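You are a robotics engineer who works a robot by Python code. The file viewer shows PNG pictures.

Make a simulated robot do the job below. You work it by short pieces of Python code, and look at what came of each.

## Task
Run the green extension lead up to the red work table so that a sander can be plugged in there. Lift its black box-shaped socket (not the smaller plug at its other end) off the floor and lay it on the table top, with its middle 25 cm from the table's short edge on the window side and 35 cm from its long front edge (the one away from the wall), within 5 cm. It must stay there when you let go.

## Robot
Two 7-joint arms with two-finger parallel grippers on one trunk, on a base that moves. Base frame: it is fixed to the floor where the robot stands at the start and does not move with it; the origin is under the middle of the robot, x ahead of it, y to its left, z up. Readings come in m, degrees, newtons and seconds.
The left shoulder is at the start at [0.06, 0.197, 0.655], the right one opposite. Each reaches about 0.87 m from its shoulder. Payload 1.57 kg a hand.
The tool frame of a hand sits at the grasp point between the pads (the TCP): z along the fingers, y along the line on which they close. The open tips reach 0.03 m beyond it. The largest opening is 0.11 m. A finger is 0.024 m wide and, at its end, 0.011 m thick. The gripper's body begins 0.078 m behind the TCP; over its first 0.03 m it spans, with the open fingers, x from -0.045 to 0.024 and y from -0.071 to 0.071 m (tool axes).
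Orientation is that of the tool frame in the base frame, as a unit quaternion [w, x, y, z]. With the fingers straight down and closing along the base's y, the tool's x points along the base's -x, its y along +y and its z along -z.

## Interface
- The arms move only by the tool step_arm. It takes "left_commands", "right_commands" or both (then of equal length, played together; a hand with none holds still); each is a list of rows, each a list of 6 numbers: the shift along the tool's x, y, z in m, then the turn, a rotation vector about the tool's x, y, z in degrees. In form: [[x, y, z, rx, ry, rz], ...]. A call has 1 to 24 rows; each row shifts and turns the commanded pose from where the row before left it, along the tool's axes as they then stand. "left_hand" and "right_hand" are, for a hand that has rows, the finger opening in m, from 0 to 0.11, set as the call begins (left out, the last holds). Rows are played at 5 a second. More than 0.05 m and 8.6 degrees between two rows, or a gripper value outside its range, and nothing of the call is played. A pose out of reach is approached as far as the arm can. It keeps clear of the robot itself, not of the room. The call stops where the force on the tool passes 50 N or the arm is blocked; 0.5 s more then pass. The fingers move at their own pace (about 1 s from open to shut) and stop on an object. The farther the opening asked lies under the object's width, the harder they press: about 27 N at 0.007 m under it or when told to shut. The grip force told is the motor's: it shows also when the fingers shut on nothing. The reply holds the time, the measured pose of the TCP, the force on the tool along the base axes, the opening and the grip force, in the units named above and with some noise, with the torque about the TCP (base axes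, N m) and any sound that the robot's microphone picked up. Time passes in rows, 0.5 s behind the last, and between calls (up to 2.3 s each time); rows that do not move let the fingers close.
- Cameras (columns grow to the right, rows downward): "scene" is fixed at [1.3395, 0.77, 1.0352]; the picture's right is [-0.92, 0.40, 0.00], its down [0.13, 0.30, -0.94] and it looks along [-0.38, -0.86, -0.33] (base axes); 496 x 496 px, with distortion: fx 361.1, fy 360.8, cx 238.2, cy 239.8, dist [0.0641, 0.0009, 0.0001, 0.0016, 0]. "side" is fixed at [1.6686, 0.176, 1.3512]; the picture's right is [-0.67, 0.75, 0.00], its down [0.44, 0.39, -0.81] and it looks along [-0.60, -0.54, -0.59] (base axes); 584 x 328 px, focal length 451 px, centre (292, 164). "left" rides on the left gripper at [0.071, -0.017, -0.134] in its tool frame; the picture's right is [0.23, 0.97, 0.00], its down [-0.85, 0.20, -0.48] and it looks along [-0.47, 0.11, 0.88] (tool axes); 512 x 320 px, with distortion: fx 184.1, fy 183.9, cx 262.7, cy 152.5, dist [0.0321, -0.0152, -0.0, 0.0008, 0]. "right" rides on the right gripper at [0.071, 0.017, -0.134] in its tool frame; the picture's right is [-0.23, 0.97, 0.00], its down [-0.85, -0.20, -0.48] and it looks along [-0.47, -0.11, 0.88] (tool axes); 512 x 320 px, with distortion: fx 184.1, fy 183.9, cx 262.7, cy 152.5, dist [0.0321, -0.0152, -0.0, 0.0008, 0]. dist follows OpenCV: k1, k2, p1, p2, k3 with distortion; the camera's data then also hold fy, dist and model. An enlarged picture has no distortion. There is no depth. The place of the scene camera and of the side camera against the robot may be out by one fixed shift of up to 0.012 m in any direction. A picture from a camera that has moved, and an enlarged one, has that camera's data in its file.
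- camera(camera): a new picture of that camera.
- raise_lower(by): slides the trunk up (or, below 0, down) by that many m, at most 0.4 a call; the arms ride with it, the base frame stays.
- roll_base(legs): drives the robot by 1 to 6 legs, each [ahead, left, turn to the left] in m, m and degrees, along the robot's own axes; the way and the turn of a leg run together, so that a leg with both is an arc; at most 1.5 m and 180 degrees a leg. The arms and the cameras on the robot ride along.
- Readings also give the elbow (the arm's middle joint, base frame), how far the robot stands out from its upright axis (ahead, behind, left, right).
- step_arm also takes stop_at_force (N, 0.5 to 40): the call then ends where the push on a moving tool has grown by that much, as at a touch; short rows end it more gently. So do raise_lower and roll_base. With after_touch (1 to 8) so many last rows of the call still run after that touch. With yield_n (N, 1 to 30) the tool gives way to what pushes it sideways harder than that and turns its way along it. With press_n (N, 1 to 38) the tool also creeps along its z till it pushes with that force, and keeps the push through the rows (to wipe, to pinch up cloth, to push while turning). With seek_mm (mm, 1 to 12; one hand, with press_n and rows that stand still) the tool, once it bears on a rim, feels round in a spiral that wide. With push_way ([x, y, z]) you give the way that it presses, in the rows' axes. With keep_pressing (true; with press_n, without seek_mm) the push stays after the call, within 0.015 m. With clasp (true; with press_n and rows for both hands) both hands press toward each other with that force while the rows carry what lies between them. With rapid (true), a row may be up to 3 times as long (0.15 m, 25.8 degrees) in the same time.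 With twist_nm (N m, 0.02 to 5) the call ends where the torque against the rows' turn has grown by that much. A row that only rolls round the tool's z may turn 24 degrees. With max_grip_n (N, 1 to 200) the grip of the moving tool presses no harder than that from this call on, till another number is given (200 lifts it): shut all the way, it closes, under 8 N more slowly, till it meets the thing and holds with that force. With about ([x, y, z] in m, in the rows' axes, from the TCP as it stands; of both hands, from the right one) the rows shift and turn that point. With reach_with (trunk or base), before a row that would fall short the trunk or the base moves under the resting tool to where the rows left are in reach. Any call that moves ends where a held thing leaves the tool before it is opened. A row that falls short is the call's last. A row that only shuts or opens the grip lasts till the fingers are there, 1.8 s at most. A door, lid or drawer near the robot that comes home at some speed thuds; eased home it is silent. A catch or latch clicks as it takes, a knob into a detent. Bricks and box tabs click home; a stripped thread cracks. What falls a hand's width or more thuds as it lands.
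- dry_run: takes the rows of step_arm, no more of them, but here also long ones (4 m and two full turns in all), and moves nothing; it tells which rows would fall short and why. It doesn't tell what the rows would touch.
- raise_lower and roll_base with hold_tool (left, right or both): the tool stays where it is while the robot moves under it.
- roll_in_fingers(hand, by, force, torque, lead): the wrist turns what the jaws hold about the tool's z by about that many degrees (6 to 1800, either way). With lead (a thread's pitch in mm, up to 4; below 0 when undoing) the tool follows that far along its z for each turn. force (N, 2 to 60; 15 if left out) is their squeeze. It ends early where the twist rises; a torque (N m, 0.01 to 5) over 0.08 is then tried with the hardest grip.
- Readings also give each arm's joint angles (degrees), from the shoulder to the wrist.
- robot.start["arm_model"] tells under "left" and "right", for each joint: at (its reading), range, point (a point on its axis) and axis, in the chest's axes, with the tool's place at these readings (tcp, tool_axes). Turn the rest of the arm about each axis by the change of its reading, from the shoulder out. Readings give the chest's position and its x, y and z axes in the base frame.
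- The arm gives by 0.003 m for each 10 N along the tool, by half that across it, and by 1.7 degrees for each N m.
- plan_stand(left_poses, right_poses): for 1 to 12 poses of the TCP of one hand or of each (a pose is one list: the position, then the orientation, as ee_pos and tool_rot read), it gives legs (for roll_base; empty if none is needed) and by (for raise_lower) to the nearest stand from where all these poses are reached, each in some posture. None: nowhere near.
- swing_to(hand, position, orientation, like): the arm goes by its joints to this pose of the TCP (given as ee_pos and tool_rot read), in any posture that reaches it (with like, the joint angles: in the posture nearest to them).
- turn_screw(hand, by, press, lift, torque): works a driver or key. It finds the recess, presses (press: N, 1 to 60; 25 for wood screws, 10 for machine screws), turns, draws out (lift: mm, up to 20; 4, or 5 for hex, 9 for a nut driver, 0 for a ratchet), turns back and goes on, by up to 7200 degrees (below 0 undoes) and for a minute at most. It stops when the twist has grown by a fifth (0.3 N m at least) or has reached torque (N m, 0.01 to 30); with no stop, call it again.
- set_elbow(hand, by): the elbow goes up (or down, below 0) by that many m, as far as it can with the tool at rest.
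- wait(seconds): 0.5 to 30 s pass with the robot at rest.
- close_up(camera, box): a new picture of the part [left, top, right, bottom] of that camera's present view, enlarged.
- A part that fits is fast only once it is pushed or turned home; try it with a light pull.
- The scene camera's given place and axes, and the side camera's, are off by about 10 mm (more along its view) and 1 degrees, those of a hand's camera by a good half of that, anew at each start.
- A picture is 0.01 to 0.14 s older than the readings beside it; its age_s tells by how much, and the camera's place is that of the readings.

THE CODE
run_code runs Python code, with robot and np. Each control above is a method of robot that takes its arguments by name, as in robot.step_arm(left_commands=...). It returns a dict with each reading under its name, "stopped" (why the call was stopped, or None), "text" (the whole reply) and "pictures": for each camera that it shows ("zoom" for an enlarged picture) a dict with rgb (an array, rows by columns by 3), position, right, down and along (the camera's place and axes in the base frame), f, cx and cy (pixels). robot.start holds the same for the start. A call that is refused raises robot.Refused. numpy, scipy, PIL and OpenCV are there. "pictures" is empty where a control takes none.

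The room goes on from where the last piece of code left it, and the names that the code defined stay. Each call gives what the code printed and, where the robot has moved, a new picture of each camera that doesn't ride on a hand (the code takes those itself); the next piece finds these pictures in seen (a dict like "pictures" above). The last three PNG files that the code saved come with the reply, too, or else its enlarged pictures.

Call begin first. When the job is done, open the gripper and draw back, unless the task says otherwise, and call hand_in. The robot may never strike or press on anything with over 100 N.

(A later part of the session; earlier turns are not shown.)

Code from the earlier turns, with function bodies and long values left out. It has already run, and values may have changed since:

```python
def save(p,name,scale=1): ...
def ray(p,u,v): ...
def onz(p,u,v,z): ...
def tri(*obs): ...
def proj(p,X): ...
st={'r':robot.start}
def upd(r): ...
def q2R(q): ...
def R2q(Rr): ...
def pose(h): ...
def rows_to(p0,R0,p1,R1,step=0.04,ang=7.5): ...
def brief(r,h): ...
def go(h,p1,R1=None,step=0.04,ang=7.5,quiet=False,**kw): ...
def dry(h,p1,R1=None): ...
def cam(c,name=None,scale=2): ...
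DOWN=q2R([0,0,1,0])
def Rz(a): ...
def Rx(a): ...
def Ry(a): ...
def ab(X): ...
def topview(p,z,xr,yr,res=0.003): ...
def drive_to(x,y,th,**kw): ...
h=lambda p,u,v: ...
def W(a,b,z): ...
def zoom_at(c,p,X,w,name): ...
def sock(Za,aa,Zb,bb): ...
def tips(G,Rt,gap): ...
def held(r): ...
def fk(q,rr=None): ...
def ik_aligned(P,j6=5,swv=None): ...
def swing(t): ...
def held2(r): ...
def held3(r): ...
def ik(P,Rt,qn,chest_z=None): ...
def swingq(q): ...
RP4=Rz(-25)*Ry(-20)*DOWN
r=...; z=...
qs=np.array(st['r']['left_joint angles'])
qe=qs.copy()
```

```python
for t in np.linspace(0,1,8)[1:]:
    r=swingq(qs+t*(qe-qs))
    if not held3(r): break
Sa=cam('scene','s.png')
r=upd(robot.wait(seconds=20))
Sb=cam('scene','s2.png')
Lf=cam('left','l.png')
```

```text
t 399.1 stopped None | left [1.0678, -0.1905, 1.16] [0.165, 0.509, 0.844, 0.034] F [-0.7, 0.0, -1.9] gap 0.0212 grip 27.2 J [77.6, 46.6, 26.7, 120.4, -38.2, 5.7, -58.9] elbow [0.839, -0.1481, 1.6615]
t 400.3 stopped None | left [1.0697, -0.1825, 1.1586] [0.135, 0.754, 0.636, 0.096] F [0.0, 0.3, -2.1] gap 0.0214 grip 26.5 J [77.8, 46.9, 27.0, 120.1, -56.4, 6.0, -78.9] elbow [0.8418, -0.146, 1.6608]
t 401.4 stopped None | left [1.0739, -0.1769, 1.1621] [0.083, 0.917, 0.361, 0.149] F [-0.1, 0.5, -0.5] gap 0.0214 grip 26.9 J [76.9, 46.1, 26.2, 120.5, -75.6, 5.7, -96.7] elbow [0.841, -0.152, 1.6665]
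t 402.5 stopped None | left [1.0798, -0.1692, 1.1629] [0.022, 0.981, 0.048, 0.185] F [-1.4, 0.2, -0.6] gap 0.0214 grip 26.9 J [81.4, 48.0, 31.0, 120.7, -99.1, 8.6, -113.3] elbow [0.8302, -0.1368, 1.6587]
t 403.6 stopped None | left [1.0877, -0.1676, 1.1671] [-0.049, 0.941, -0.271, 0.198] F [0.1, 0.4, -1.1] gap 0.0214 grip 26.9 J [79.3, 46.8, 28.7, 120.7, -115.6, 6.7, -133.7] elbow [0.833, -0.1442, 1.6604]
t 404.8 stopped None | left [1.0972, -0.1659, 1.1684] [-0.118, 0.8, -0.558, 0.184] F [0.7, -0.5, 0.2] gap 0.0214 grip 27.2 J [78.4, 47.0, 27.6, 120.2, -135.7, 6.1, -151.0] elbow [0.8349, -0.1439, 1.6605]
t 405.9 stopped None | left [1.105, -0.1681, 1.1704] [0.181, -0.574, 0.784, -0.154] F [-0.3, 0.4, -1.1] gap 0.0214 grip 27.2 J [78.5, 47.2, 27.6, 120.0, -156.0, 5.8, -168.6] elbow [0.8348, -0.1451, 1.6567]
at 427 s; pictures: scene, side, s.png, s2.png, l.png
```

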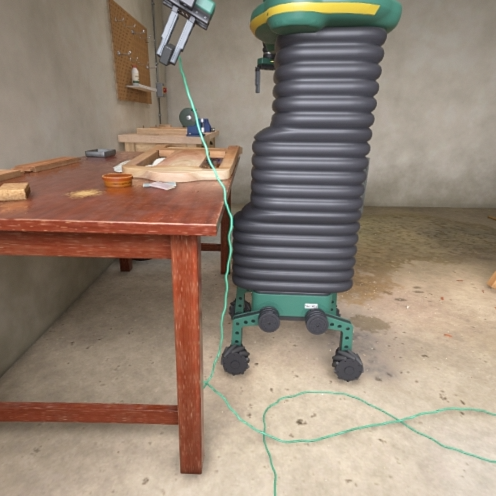

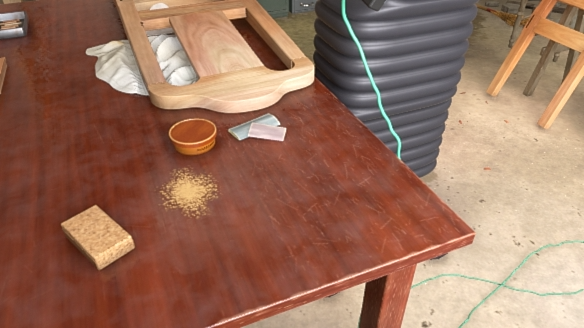

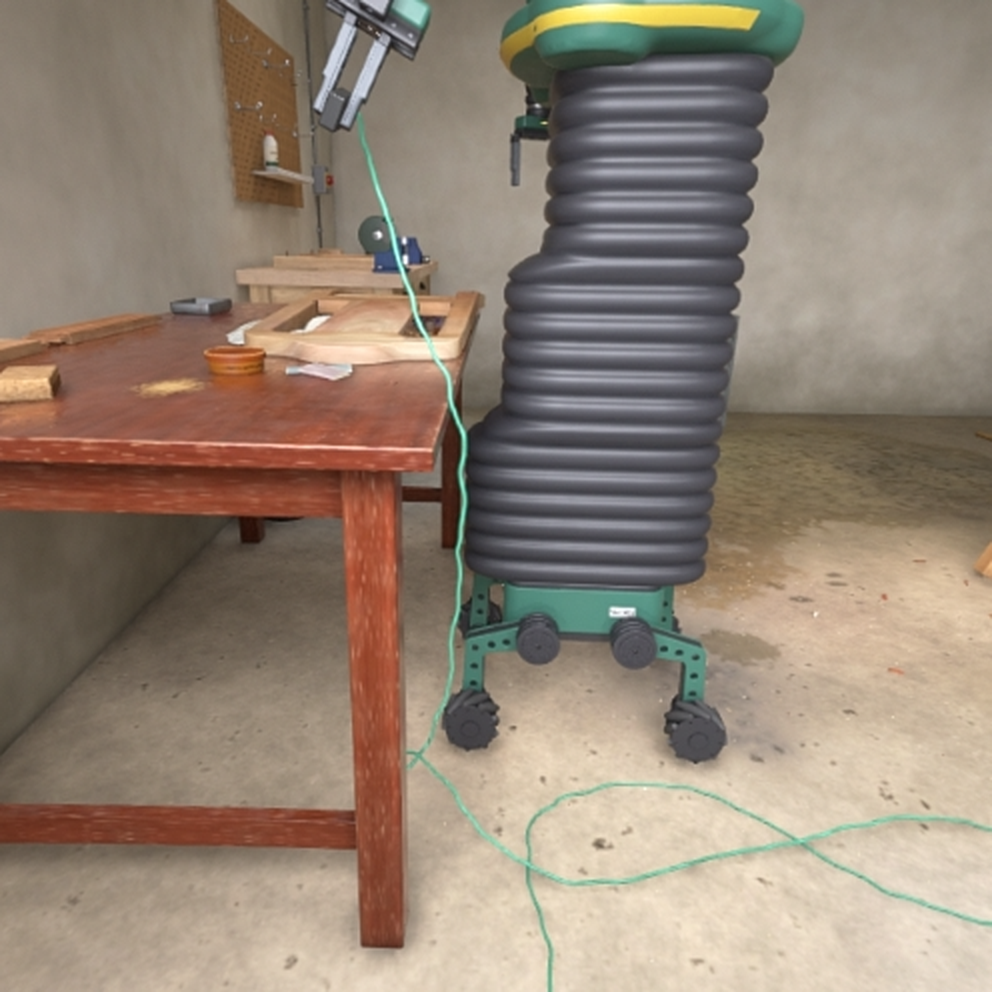

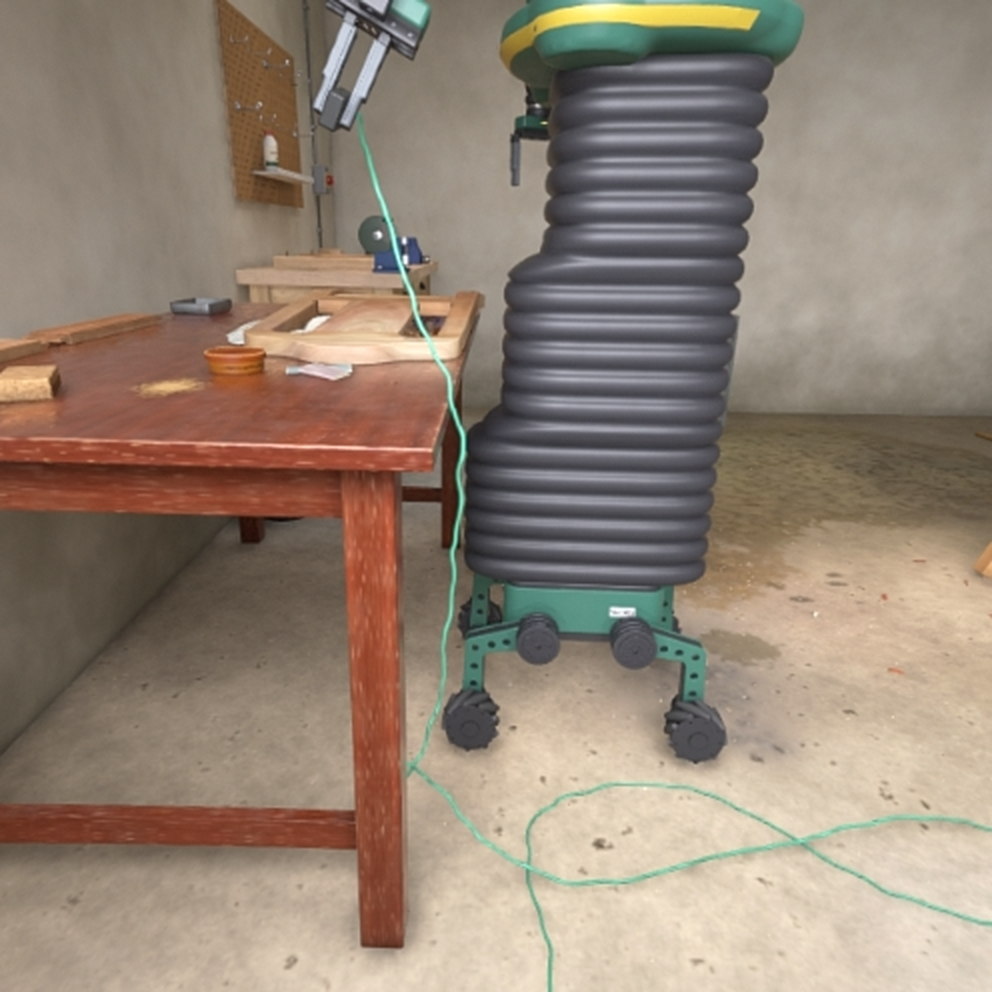

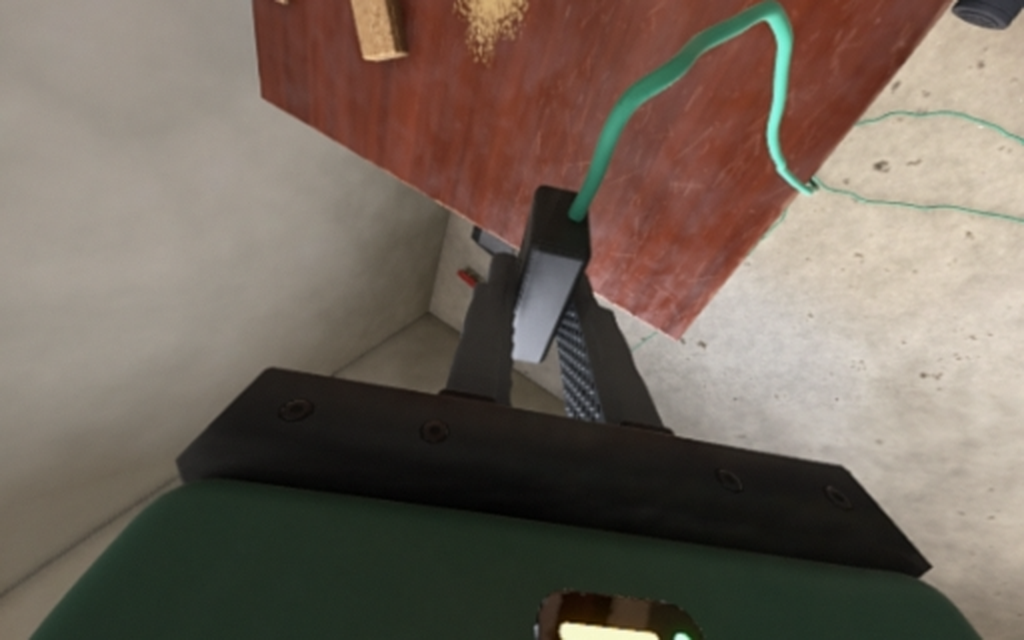

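```python
for t in np.linspace(1,0,8)[1:]:
    r=swingq(qs+t*(qe-qs))
    if not held3(r): break
Sa=cam('scene','s.png')
RP4=Rz(-22)*Ry(-20)*DOWN
for by,(b,z) in [(-0.06,(0.20,1.06)),(-0.08,(0.28,0.98)),(-0.07,(0.33,0.91))]:
    if not held3(r): break
    r=upd(robot.raise_lower(by=by/2))
    r=go('left',W(0.25,b,z-by/2),RP4,step=0.012,ang=2)
    r=upd(robot.raise_lower(by=by/2))
if held3(r): r=upd(robot.raise_lower(by=-0.03))
if held3(r): r=go('left',W(0.25,0.355,0.85),RP4,step=0.008,ang=2);print(r['chest position'])
z=robot.close_up(camera='side',box=[180,110,460,267])['pictures']['zoom'];save(z,'z.png',2)
z=robot.close_up(camera='scene',box=[60,120,260,320])['pictures']['zoom'];save(z,'z2.png',2)
```

```text
t 427.9 stopped None | left [1.096, -0.1681, 1.1673] [-0.12, 0.8, -0.558, 0.185] F [0.3, -0.3, -0.9] gap 0.0214 grip 27.1 J [78.3, 47.0, 27.5, 120.4, -136.9, 6.4, -149.9] elbow [0.8354, -0.1461, 1.6564]
t 429.1 stopped None | left [1.0896, -0.1652, 1.1642] [-0.047, 0.941, -0.273, 0.193] F [-0.5, 0.0, -0.5] gap 0.021 grip 26.9 J [76.7, 46.4, 25.7, 120.0, -116.6, 4.9, -131.8] elbow [0.8416, -0.152, 1.6627]
t 430.9 stopped None | left [1.0788, -0.1681, 1.1614] [0.021, 0.982, 0.044, 0.183] F [-0.5, 0.3, -0.2] gap 0.0214 grip 26.7 J [80.6, 48.0, 30.1, 120.3, -97.8, 8.2, -114.9] elbow [0.8322, -0.1407, 1.6551]
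t 432.0 stopped None | left [1.0729, -0.1751, 1.1609] [0.086, 0.916, 0.361, 0.151] F [0.7, -0.6, -0.8] gap 0.0214 grip 27.2 J [77.0, 46.1, 25.9, 120.6, -75.8, 5.0, -96.7] elbow [0.8396, -0.1525, 1.6633]
t 433.1 stopped None | left [1.068, -0.1846, 1.1594] [0.132, 0.755, 0.636, 0.095] F [0.0, 0.0, -0.3] gap 0.0214 grip 26.9 J [78.0, 46.8, 27.3, 120.4, -57.7, 6.5, -77.5] elbow [0.8424, -0.1484, 1.6634]
t 434.2 stopped None | left [1.066, -0.1926, 1.1586] [0.162, 0.51, 0.844, 0.031] F [-0.8, -0.1, -1.1] gap 0.0214 grip 26.4 J [77.8, 46.7, 27.1, 120.4, -39.5, 6.3, -57.7] elbow [0.8424, -0.1484, 1.6634]
t 435.3 stopped None | left [1.067, -0.1993, 1.1598] [0.17, 0.213, 0.961, -0.039] F [-0.7, -0.3, -1.4] gap 0.0214 grip 27.3 J [78.3, 46.8, 27.4, 120.6, -21.3, 6.0, -38.5] elbow [0.8404, -0.145, 1.6598]
t 439.7 stopped None | left [1.1541, -0.2525, 1.0882] [0.168, 0.187, 0.967, -0.034] F [-0.2, 0.0, -0.9] gap 0.0214 grip 26.6 J [56.6, 56.6, 18.5, 104.2, -14.0, 6.3, -30.2] elbow [0.9155, -0.1996, 1.5863]
t 443.9 stopped None | left [1.2258, -0.2886, 1.0181] [0.172, 0.187, 0.967, -0.032] F [-0.4, 0.5, -1.2] gap 0.0214 grip 27.4 J [46.7, 62.1, 16.4, 88.0, -10.6, 14.4, -27.1] elbow [0.9483, -0.2373, 1.4874]
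t 447.6 stopped None | left [1.2736, -0.3083, 0.9434] [0.171, 0.188, 0.967, -0.032] F [-0.8, 0.0, -0.7] gap 0.0214 grip 27.0 J [42.3, 67.7, 16.6, 73.8, -11.4, 22.8, -24.2] elbow [0.9657, -0.2568, 1.3859]
t 451.4 stopped None | left [1.2932, -0.3186, 0.8503] [0.172, 0.188, 0.966, -0.033] F [-0.9, 0.9, -1.8] gap 0.0214 grip 26.9 J [39.4, 75.1, 16.0, 63.2, -10.5, 25.4, -24.7] elbow [0.9767, -0.2731, 1.2772]
[0.5353, -0.4846, 1.2286]
at 452 s; pictures: scene, side, s.png, z.png, z2.png
```

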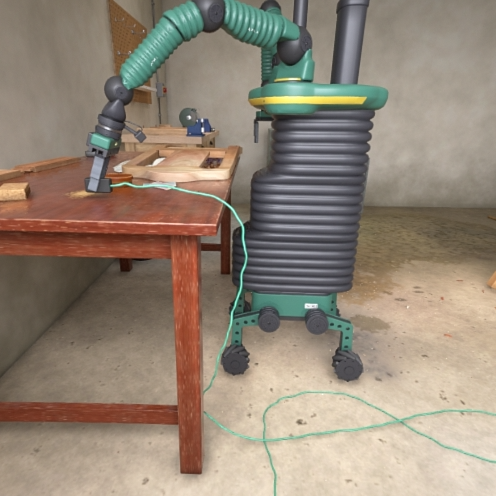

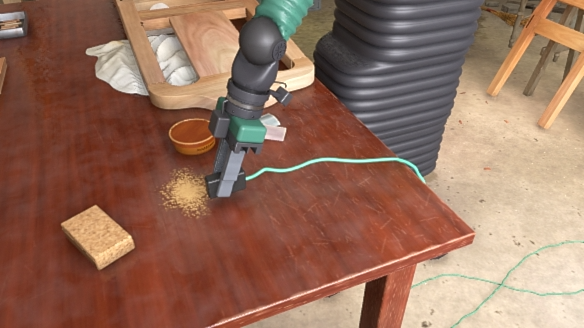

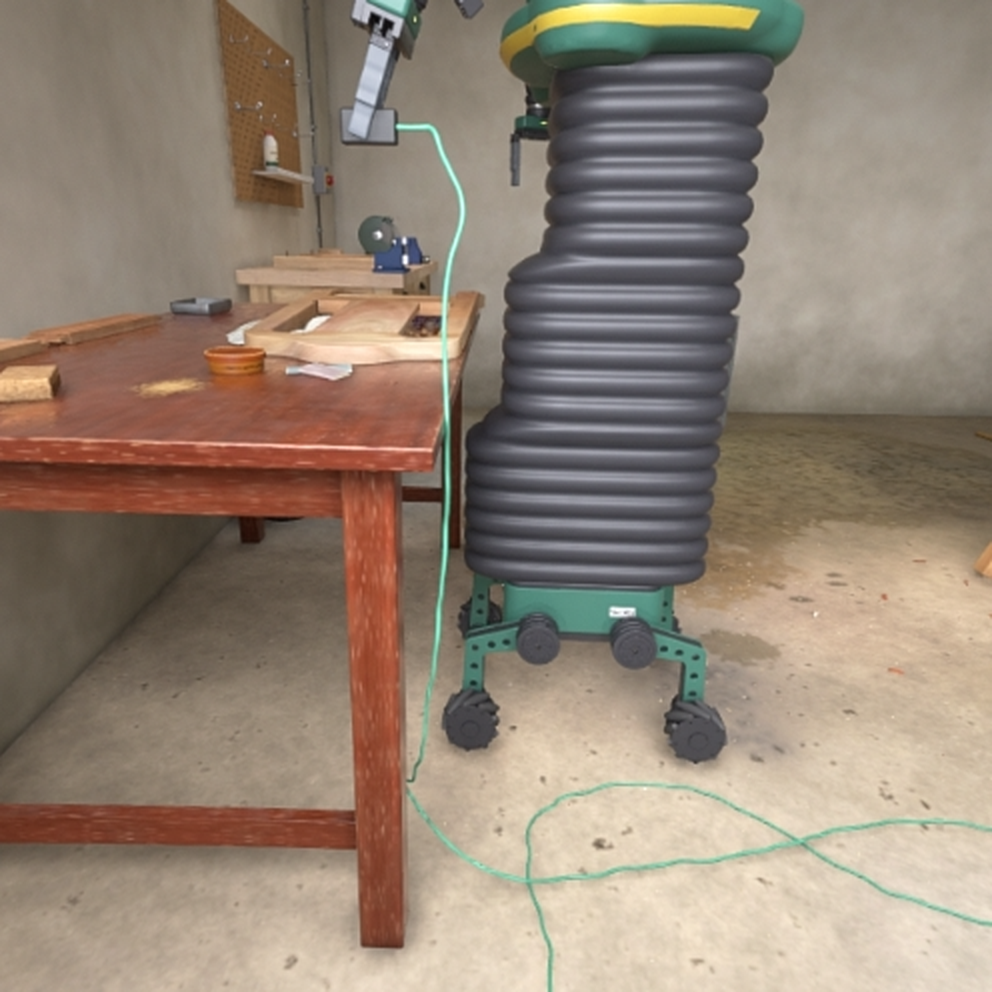

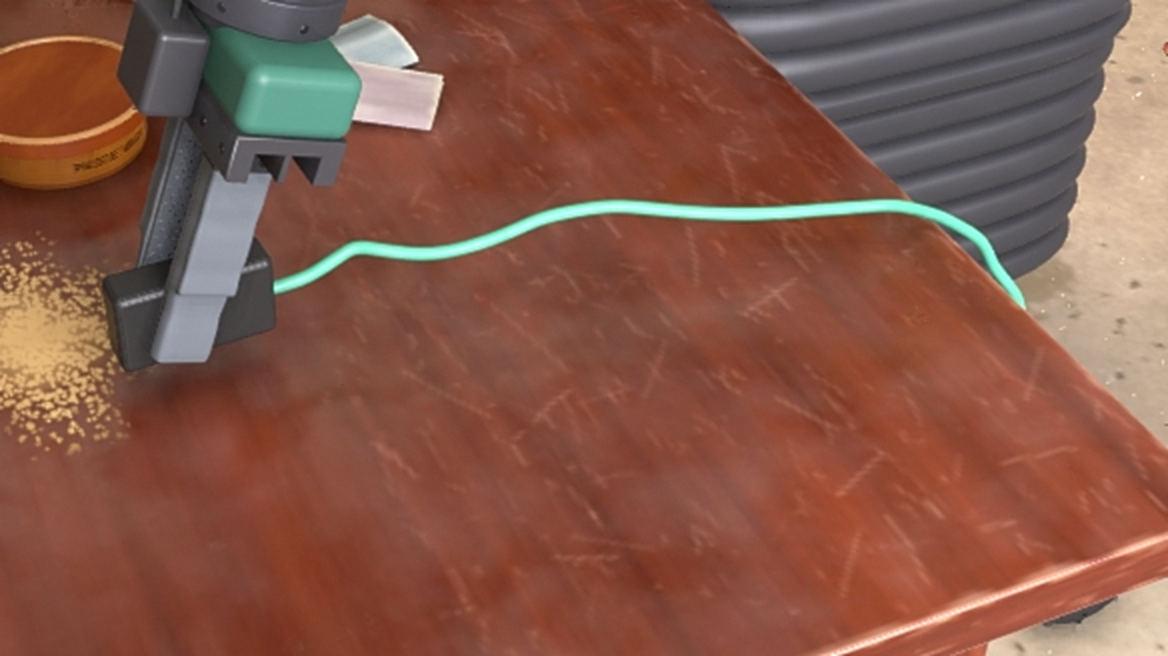

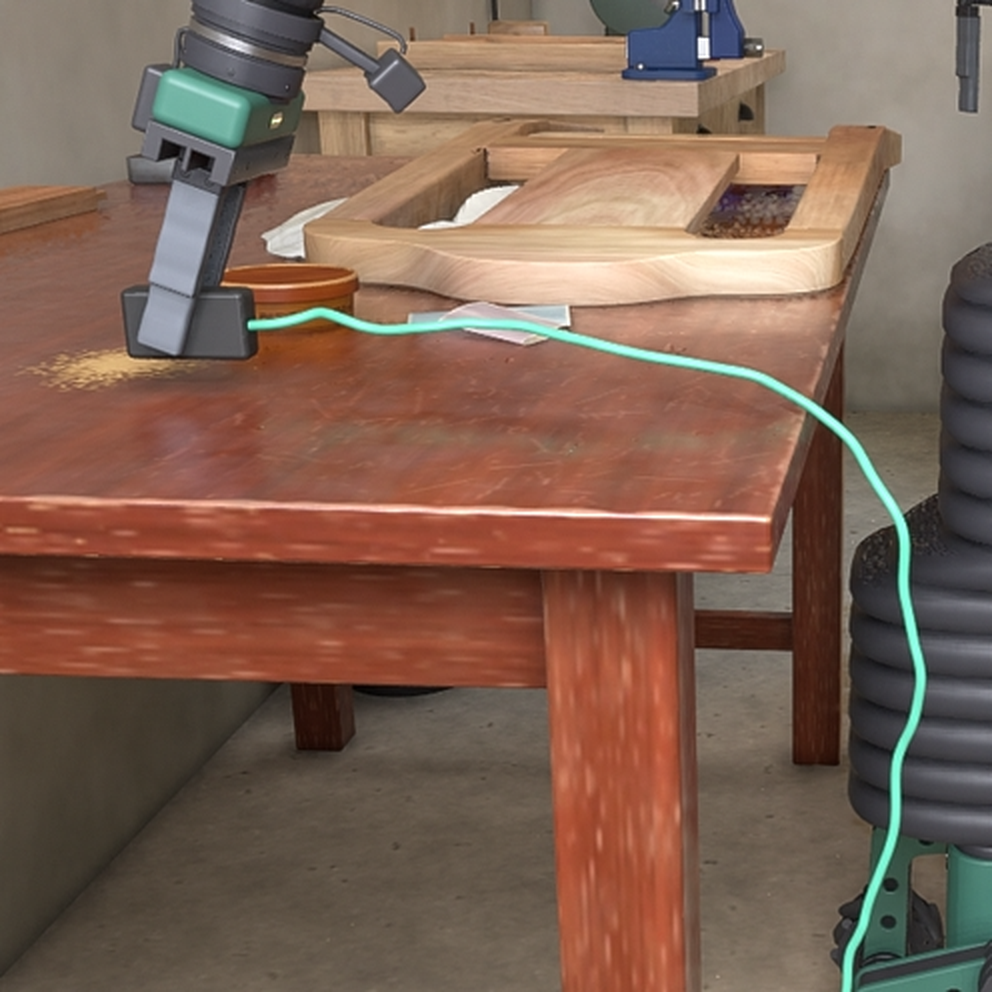

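```python
RP4=Rz(-16)*Ry(-20)*DOWN
r=go('left',W(0.25,0.353,0.843),RP4,step=0.004,ang=2)
r=go('left',W(0.25,0.352,0.835),RP4,step=0.0015,stop_at_force=3)
r=upd(robot.wait(seconds=0.6));brief(r,'left');print(ab(r['left_ee_pos']))
if r['left_ee_pos'][2]<0.839:
    for i,g in enumerate((0.027,0.033)):
        r=upd(robot.step_arm(left_commands=[[0]*6]*5,left_hand=g));brief(r,'left')
        Lj=cam('left','l%d.png'%i)
z=robot.close_up(camera='scene',box=[60,150,150,240])['pictures']['zoom'];save(z,'z.png',2)
```

```text
t 452.7 stopped None | left [1.2942, -0.3173, 0.8422] [0.17, 0.139, 0.975, -0.023] F [-1.7, -0.4, -0.5] gap 0.0214 grip 26.6 J [36.8, 75.4, 12.4, 63.3, -8.9, 23.8, -18.2] elbow [0.9774, -0.2798, 1.2764]
t 454.7 stopped stopped in row 6 (left hand): the force on the tool changed by as much as was asked; the commanded pose now lies on the row's line, as far along as the tool got | left [1.2935, -0.3165, 0.836] [0.172, 0.135, 0.976, -0.023] F [-0.3, -0.4, 0.6] gap 0.0214 grip 26.8 J [36.8, 75.8, 12.2, 63.8, -8.8, 22.5, -17.9] elbow [0.9787, -0.2838, 1.2716]
t 455.3 stopped None | left [1.2936, -0.3164, 0.8362] [0.173, 0.136, 0.975, -0.024] F [-0.5, -0.3, -0.8] gap 0.0214 grip 26.2 J [36.8, 75.8, 12.2, 63.8, -8.8, 22.5, -17.9] elbow [0.9787, -0.2838, 1.2716]
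[0.2488 0.3532]
t 456.9 stopped None | left [1.2931, -0.3164, 0.8361] [0.171, 0.135, 0.976, -0.022] F [-0.5, -0.3, 0.6] gap 0.0267 grip 0.5 J [36.6, 75.8, 11.9, 63.8, -8.8, 22.6, -17.6] elbow [0.9789, -0.2836, 1.2754]
t 458.6 stopped None | left [1.2939, -0.3167, 0.8357] [0.17, 0.134, 0.976, -0.026] F [-0.4, 0.5, 0.2] gap 0.0325 grip 0.7 J [36.9, 76.2, 12.4, 62.9, -8.7, 23.3, -18.0] elbow [0.979, -0.2812, 1.2711]
at 459 s; pictures: scene, side, l0.png, l1.png, z.png
```

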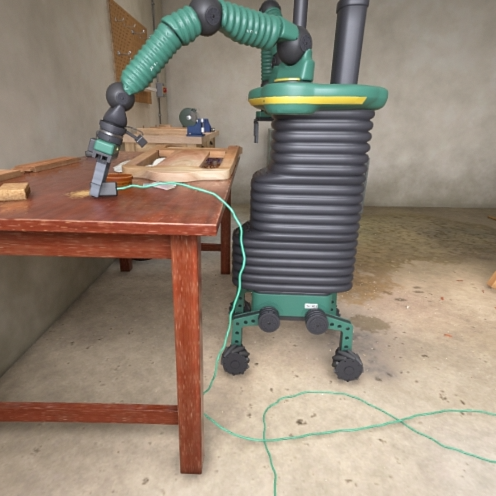

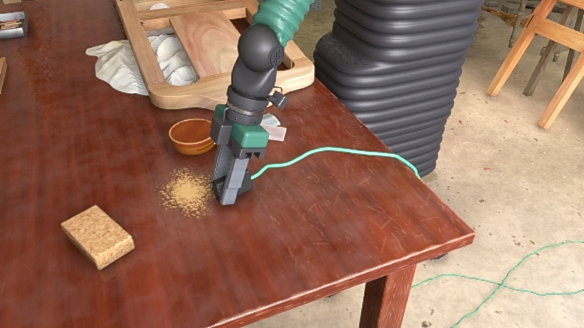

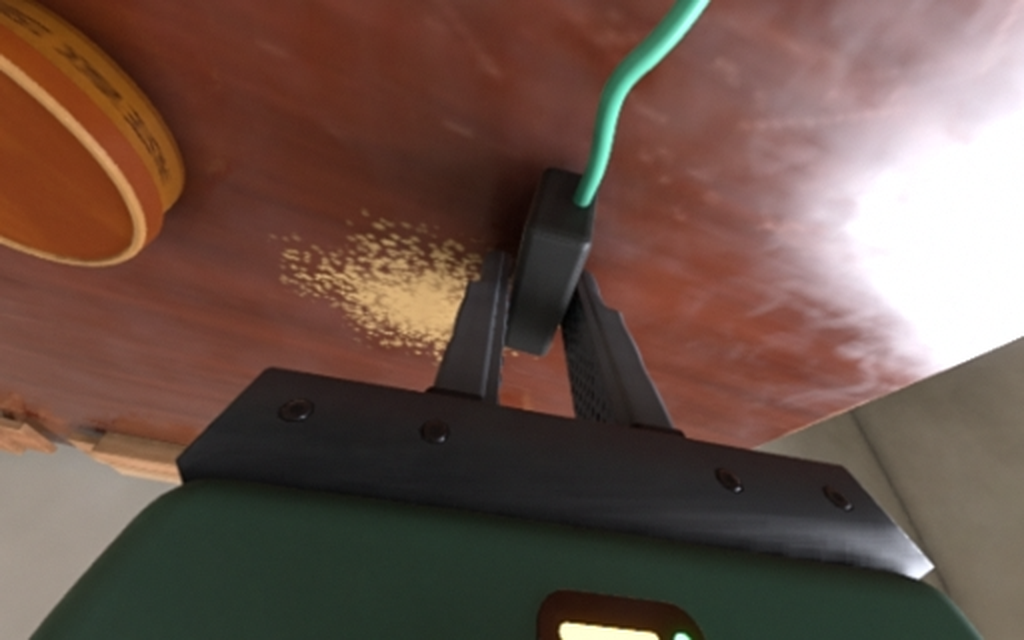

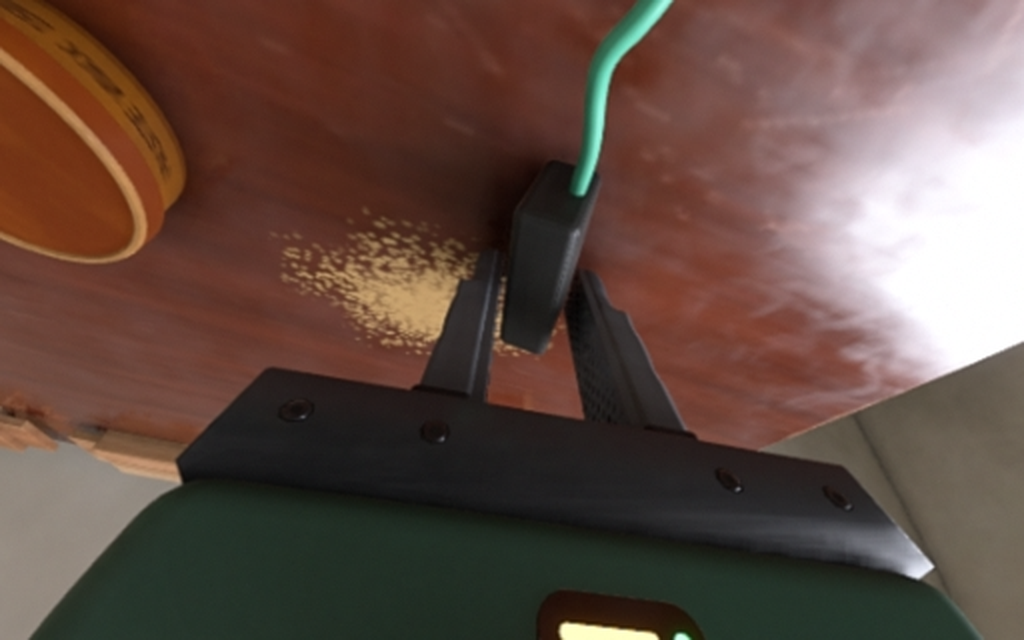

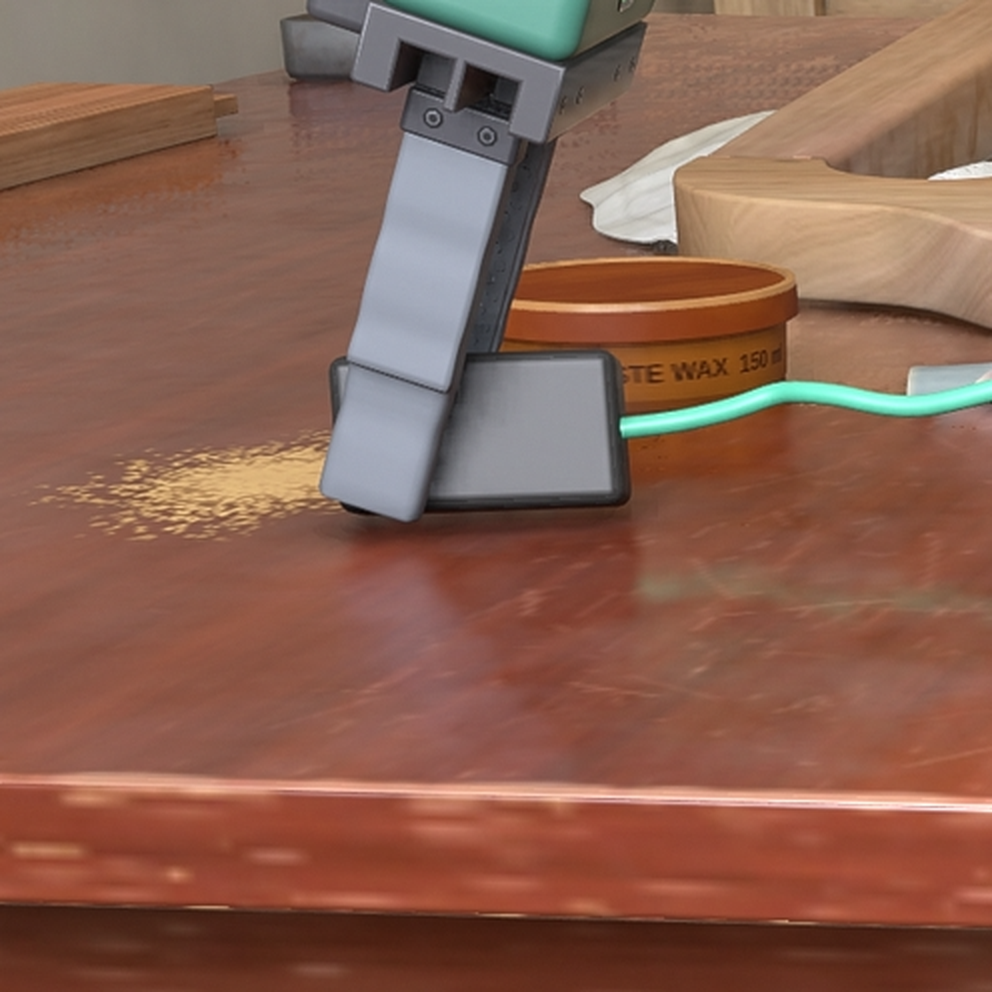

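```python
p,Rc=pose('left')
r=go('left',p+Rz(-16).apply([-0.012,0,0]),Rc,step=0.004)
r=upd(robot.step_arm(left_commands=[[0]*6]*6,left_hand=0.0));brief(r,'left')
r=upd(robot.wait(seconds=1));brief(r,'left')
Lj=cam('left','l.png')
z=robot.close_up(camera='scene',box=[60,150,150,240])['pictures']['zoom'];save(z,'z.png',2)
qn=np.array(st['r']['left_joint angles'])
def Rh(hd,roll,tilt=20): return Rz(hd)*Rx(roll)*Ry(-tilt)*DOWN
for a,b,z,hd,ro in [(0.27,0.28,0.87,-30,-45),(0.28,0.22,0.87,-55,-50),(0.29,0.2,0.85,-80,-45),(0.29,0.2,0.85,-110,-30),(0.29,0.2,0.84,-115,0),(0.25,0.35,0.84,-80,0),(0.25,0.35,0.84,-60,0)]:
    print(a,b,z,hd,ro,ik(W(a,b,z),Rh(hd,ro),qn,1.12))
```

```text
t 460.3 stopped None | left [1.2806, -0.3131, 0.8377] [0.17, 0.134, 0.976, -0.026] F [0.2, -0.4, -0.3] gap 0.0325 grip 0.1 J [37.7, 74.3, 12.3, 67.5, -8.8, 20.8, -18.1] elbow [0.9749, -0.275, 1.2825]
t 462.0 stopped None | left [1.28, -0.3135, 0.8358] [0.173, 0.137, 0.975, -0.024] F [0.6, -0.1, 0.4] gap 0.0215 grip 26.8 J [37.8, 74.1, 12.4, 68.2, -8.9, 19.9, -18.4] elbow [0.9771, -0.2787, 1.2832]
t 463.0 stopped None | left [1.28, -0.3135, 0.8358] [0.173, 0.137, 0.975, -0.024] F [0.0, 0.5, 0.5] gap 0.0215 grip 26.8 J [37.8, 74.1, 12.4, 68.2, -8.9, 19.9, -18.4] elbow [0.9771, -0.2787, 1.2832]
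0.27 0.28 0.87 -30 -45 (array([ 60.1743,  79.7324,  35.8549,  46.3931,   8.6204,  78.2459,
       -44.7181]), 0.025622392496921206)
0.28 0.22 0.87 -55 -50 (array([ 50.1009,  93.171 ,  31.8805,  14.8937,   3.879 , 112.    ,
       -59.1429]), 2.221298412027954)
0.29 0.2 0.85 -80 -45 (array([ 43.9918,  89.8484,  20.7403,  20.6406,  -0.3362, 112.    ,
       -80.9303]), 8.852706293876969)
0.29 0.2 0.85 -110 -30 (array([  41.5599,   79.4328,   24.1024,   38.2899,  -16.4944,   99.9202,
       -105.2756]), 0.05258875593745781)
0.29 0.2 0.84 -115 0 (array([  64.8634,   63.352 ,   40.9017,   81.8332,  -24.0488,   58.4237,
       -112.6535]), 0.018679318378482683)
0.25 0.35 0.84 -80 0 (array([ 43.9386,  79.3621,  29.4129,  35.6996,  -9.694 ,  67.4588,
       -88.0233]), 0.047619908583425734)
0.25 0.35 0.84 -60 0 (array([ 47.8928,  71.2785,  29.7391,  54.4976, -11.5978,  51.1094,
       -66.1972]), 0.0181404708076815)
at 463 s; pictures: scene, side, l.png, z.png
```

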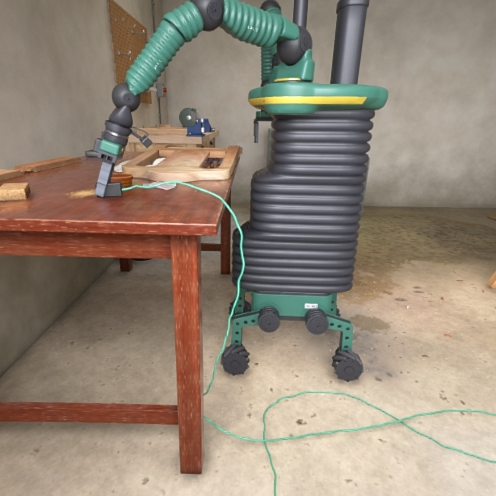

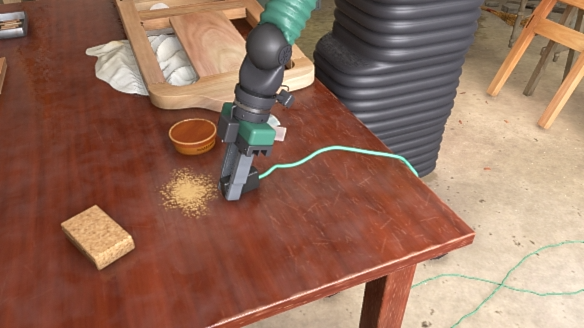

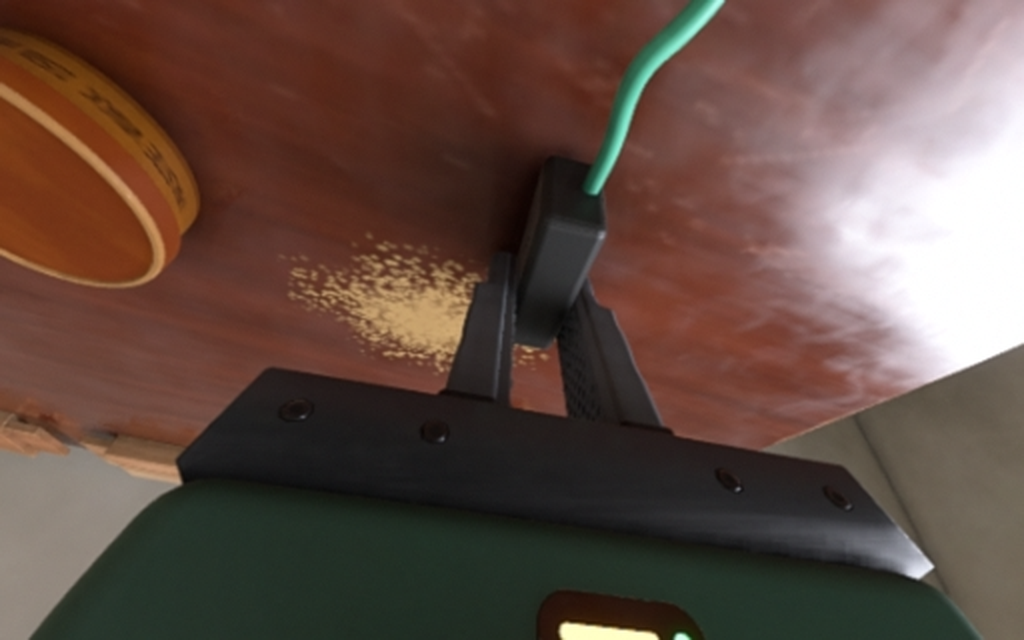

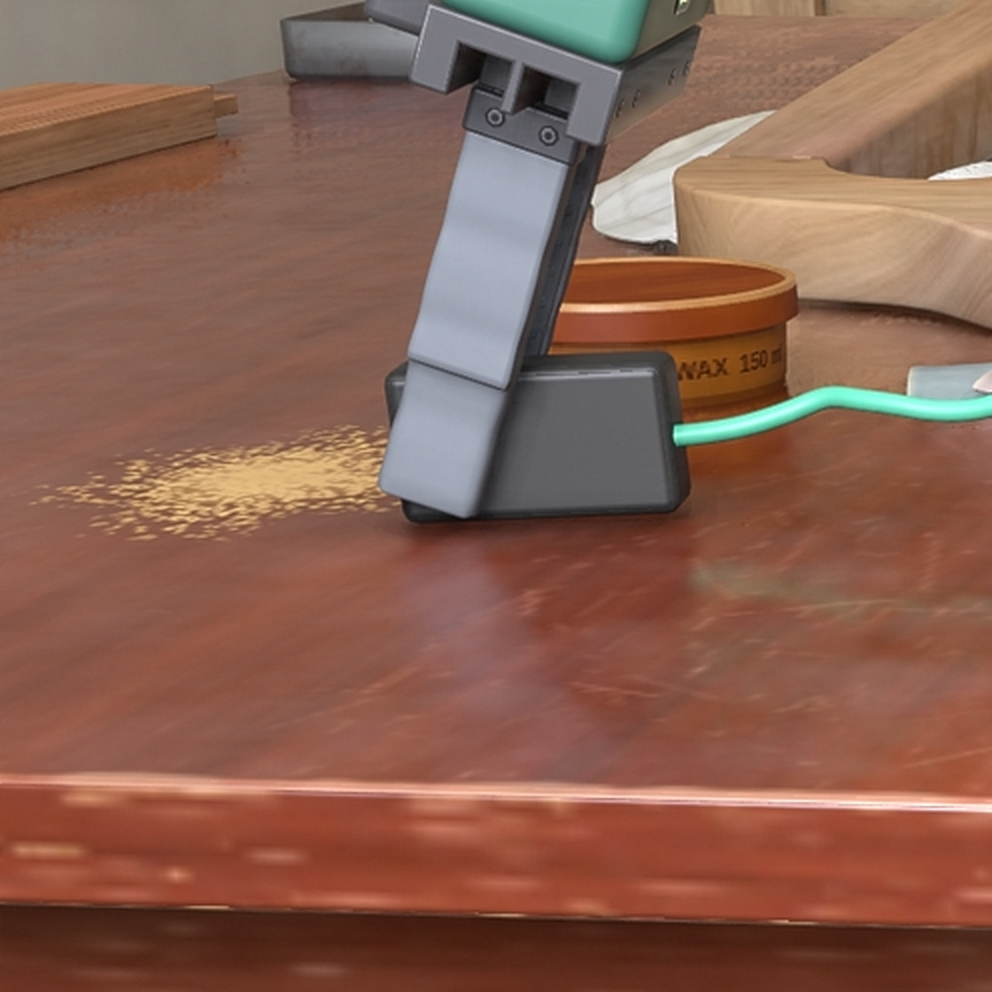

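```python
r=go('left',W(0.25,0.335,0.875),Rh(-18,0),step=0.008)
r=upd(robot.raise_lower(by=-0.08,hold_tool='left'));brief(r,'left')
if held3(r): r=go('left',W(0.26,0.31,0.885),Rh(-22,-52),step=0.008,ang=3)
z=robot.close_up(camera='scene',box=[60,120,260,320])['pictures']['zoom'];save(z,'z0.png',2)
if held3(r): r=go('left',W(0.29,0.24,0.875),Rh(-45,-48),step=0.008,ang=3)
z=robot.close_up(camera='side',box=[180,110,460,267])['pictures']['zoom'];save(z,'z.png',2)
z=robot.close_up(camera='scene',box=[60,120,260,320])['pictures']['zoom'];save(z,'z2.png',2)
```

```text
t 464.4 stopped None | left [1.2776, -0.3097, 0.876] [0.17, 0.152, 0.973, -0.029] F [0.7, 0.3, 0.5] gap 0.0215 grip 26.6 J [39.8, 68.2, 14.1, 72.3, -9.1, 22.6, -20.5] elbow [0.9684, -0.2709, 1.3155]
t 466.4 stopped None | left [1.2776, -0.3095, 0.8762] [0.17, 0.152, 0.973, -0.029] F [0.1, 0.9, 0.9] gap 0.0215 grip 26.0 J [40.7, 57.8, 15.0, 76.8, -7.8, 28.5, -20.0] elbow [0.946, -0.2706, 1.2877]
t 470.5 stopped None | left [1.2492, -0.3072, 0.8836] [0.07, 0.092, 0.885, -0.451] F [0.2, 0.5, -0.3] gap 0.021 grip 26.6 J [54.7, 92.8, 38.8, 23.0, 11.2, 86.5, -37.7] elbow [0.9532, -0.2036, 1.1112]
t 473.1 stopped None | left [1.1742, -0.3069, 0.876] [-0.007, 0.282, 0.857, -0.431] F [-0.6, 0.2, 0.1] gap 0.021 grip 26.8 J [56.6, 86.9, 35.5, 36.3, 3.8, 92.6, -54.2] elbow [0.9514, -0.1895, 1.1412]
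at 473 s; pictures: scene, side, z0.png, z.png, z2.png
```

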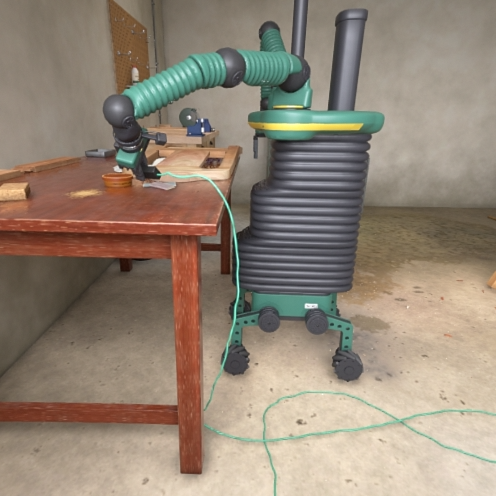

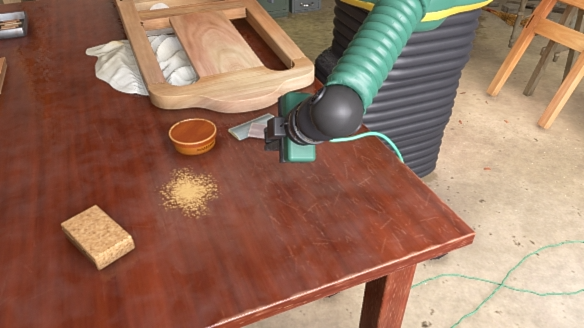

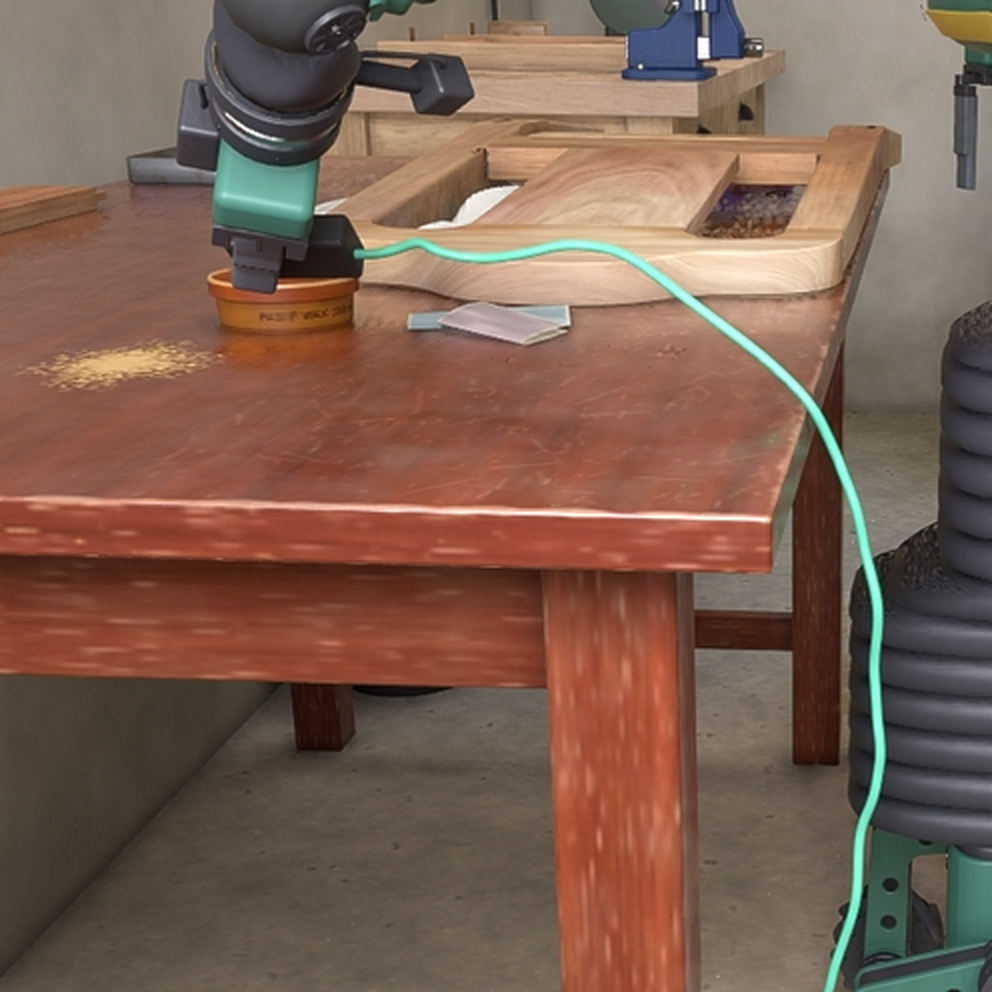

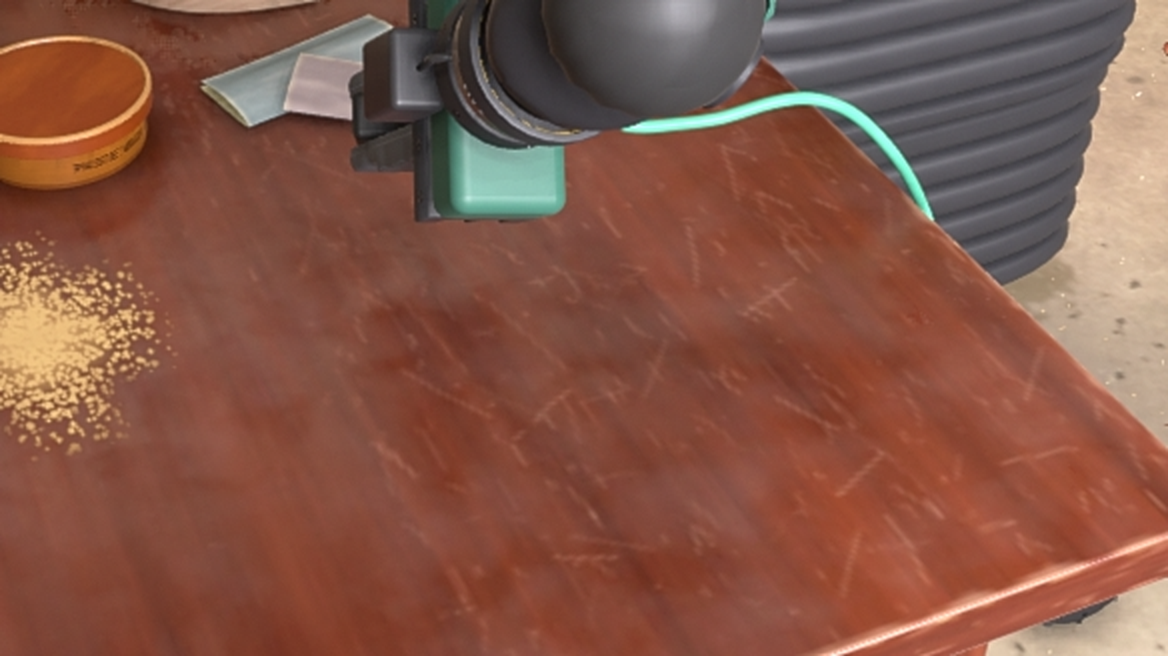

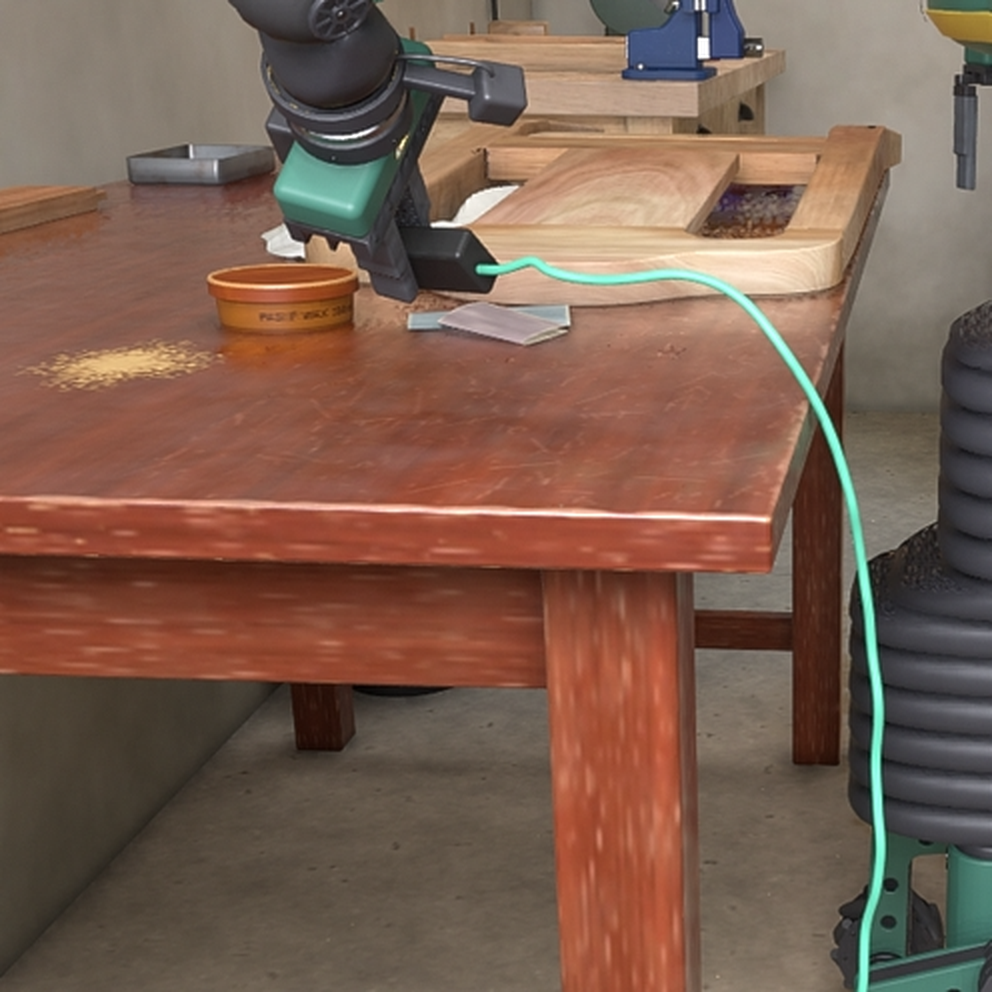

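```python
qn=np.array(st['r']['left_joint angles']);print(st['r']['chest position'])
path=[(0.30,0.2,0.92,-15,-60),(0.33,0.10,0.95,0,-85),(0.32,0.2,0.91,5,-88),(0.30,0.32,0.90,20,-88),(0.24,0.36,0.90,60,-85),(0.23,0.34,0.90,90,-80),(0.24,0.35,0.86,65,-55),(0.24,0.35,0.835,65,-50)]
for a,b,z,hd,ro in path:
    q,e=ik(W(a,b,z),Rh(hd,ro),qn);qn=q
    pts=fk(q)[2];Rt=Rh(hd,ro)
    body=np.array([W(a,b,z)+Rt.apply([x,y,zz]) for x in(-0.045,0.024) for y in(-0.071,0.071) for zz in(-0.078,-0.13)]+[W(a,b,z)+Rt.apply([0.085,-0.017,-0.134])])
    print(a,b,z,hd,ro,q.round(),round(e,2),'wrist',ab(pts[5]),pts[5][2].round(3),'elbow',ab(pts[3]),pts[3][2].round(3),'body low',body[:,2].min().round(3))
```

```text
[0.5336, -0.4837, 1.1509]
0.3 0.2 0.92 -15 -60 [ 81.  70.  38.  83.  23.  63. -49.] 0.02 wrist [0.1194 0.0841] 1.034 elbow [ 0.232 -0.127] 1.233 body low 0.891
0.33 0.1 0.95 0 -85 [105.  73.  39. 106.  34.  65. -59.] 0.01 wrist [ 0.1587 -0.0712] 0.97 elbow [ 0.2216 -0.2548] 1.213 body low 0.885
0.32 0.2 0.91 5 -88 [ 94.  86.  42.  92.  40.  59. -58.] 0.0 wrist [0.1636 0.0141] 0.918 elbow [ 0.2114 -0.1935] 1.145 body low 0.841
0.3 0.32 0.9 20 -88 [ 85.  96.  53.  84.  52.  41. -63.] 0.01 wrist [0.1971 0.1   ] 0.908 elbow [ 0.2213 -0.1451] 1.098 body low 0.831
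0.24 0.36 0.9 60 -85 [  73.   87.   44.   98.  141.   55. -127.] 0.04 wrist [0.3027 0.1261] 0.92 elbow [ 0.2364 -0.0808] 1.143 body low 0.835
0.23 0.34 0.9 90 -80 [  75.  110.   69.  101.  161.   78. -169.] 2.7 wrist [0.3999 0.1699] 0.936 elbow [ 0.2581 -0.0898] 1.033 body low 0.841
0.24 0.35 0.86 65 -55 [-10.  79. -52. 101. 161.  48. -38.] 4.23 wrist [0.3188 0.1647] 0.996 elbow [0.5551 0.105 ] 1.19 body low 0.839
0.24 0.35 0.835 65 -50 [-10.  81. -51.  98. 160.  44. -38.] 0.0 wrist [0.3228 0.1749] 0.982 elbow [0.5549 0.1063] 1.178 body low 0.822
at 473 s; pictures: none, as the robot has not moved
```

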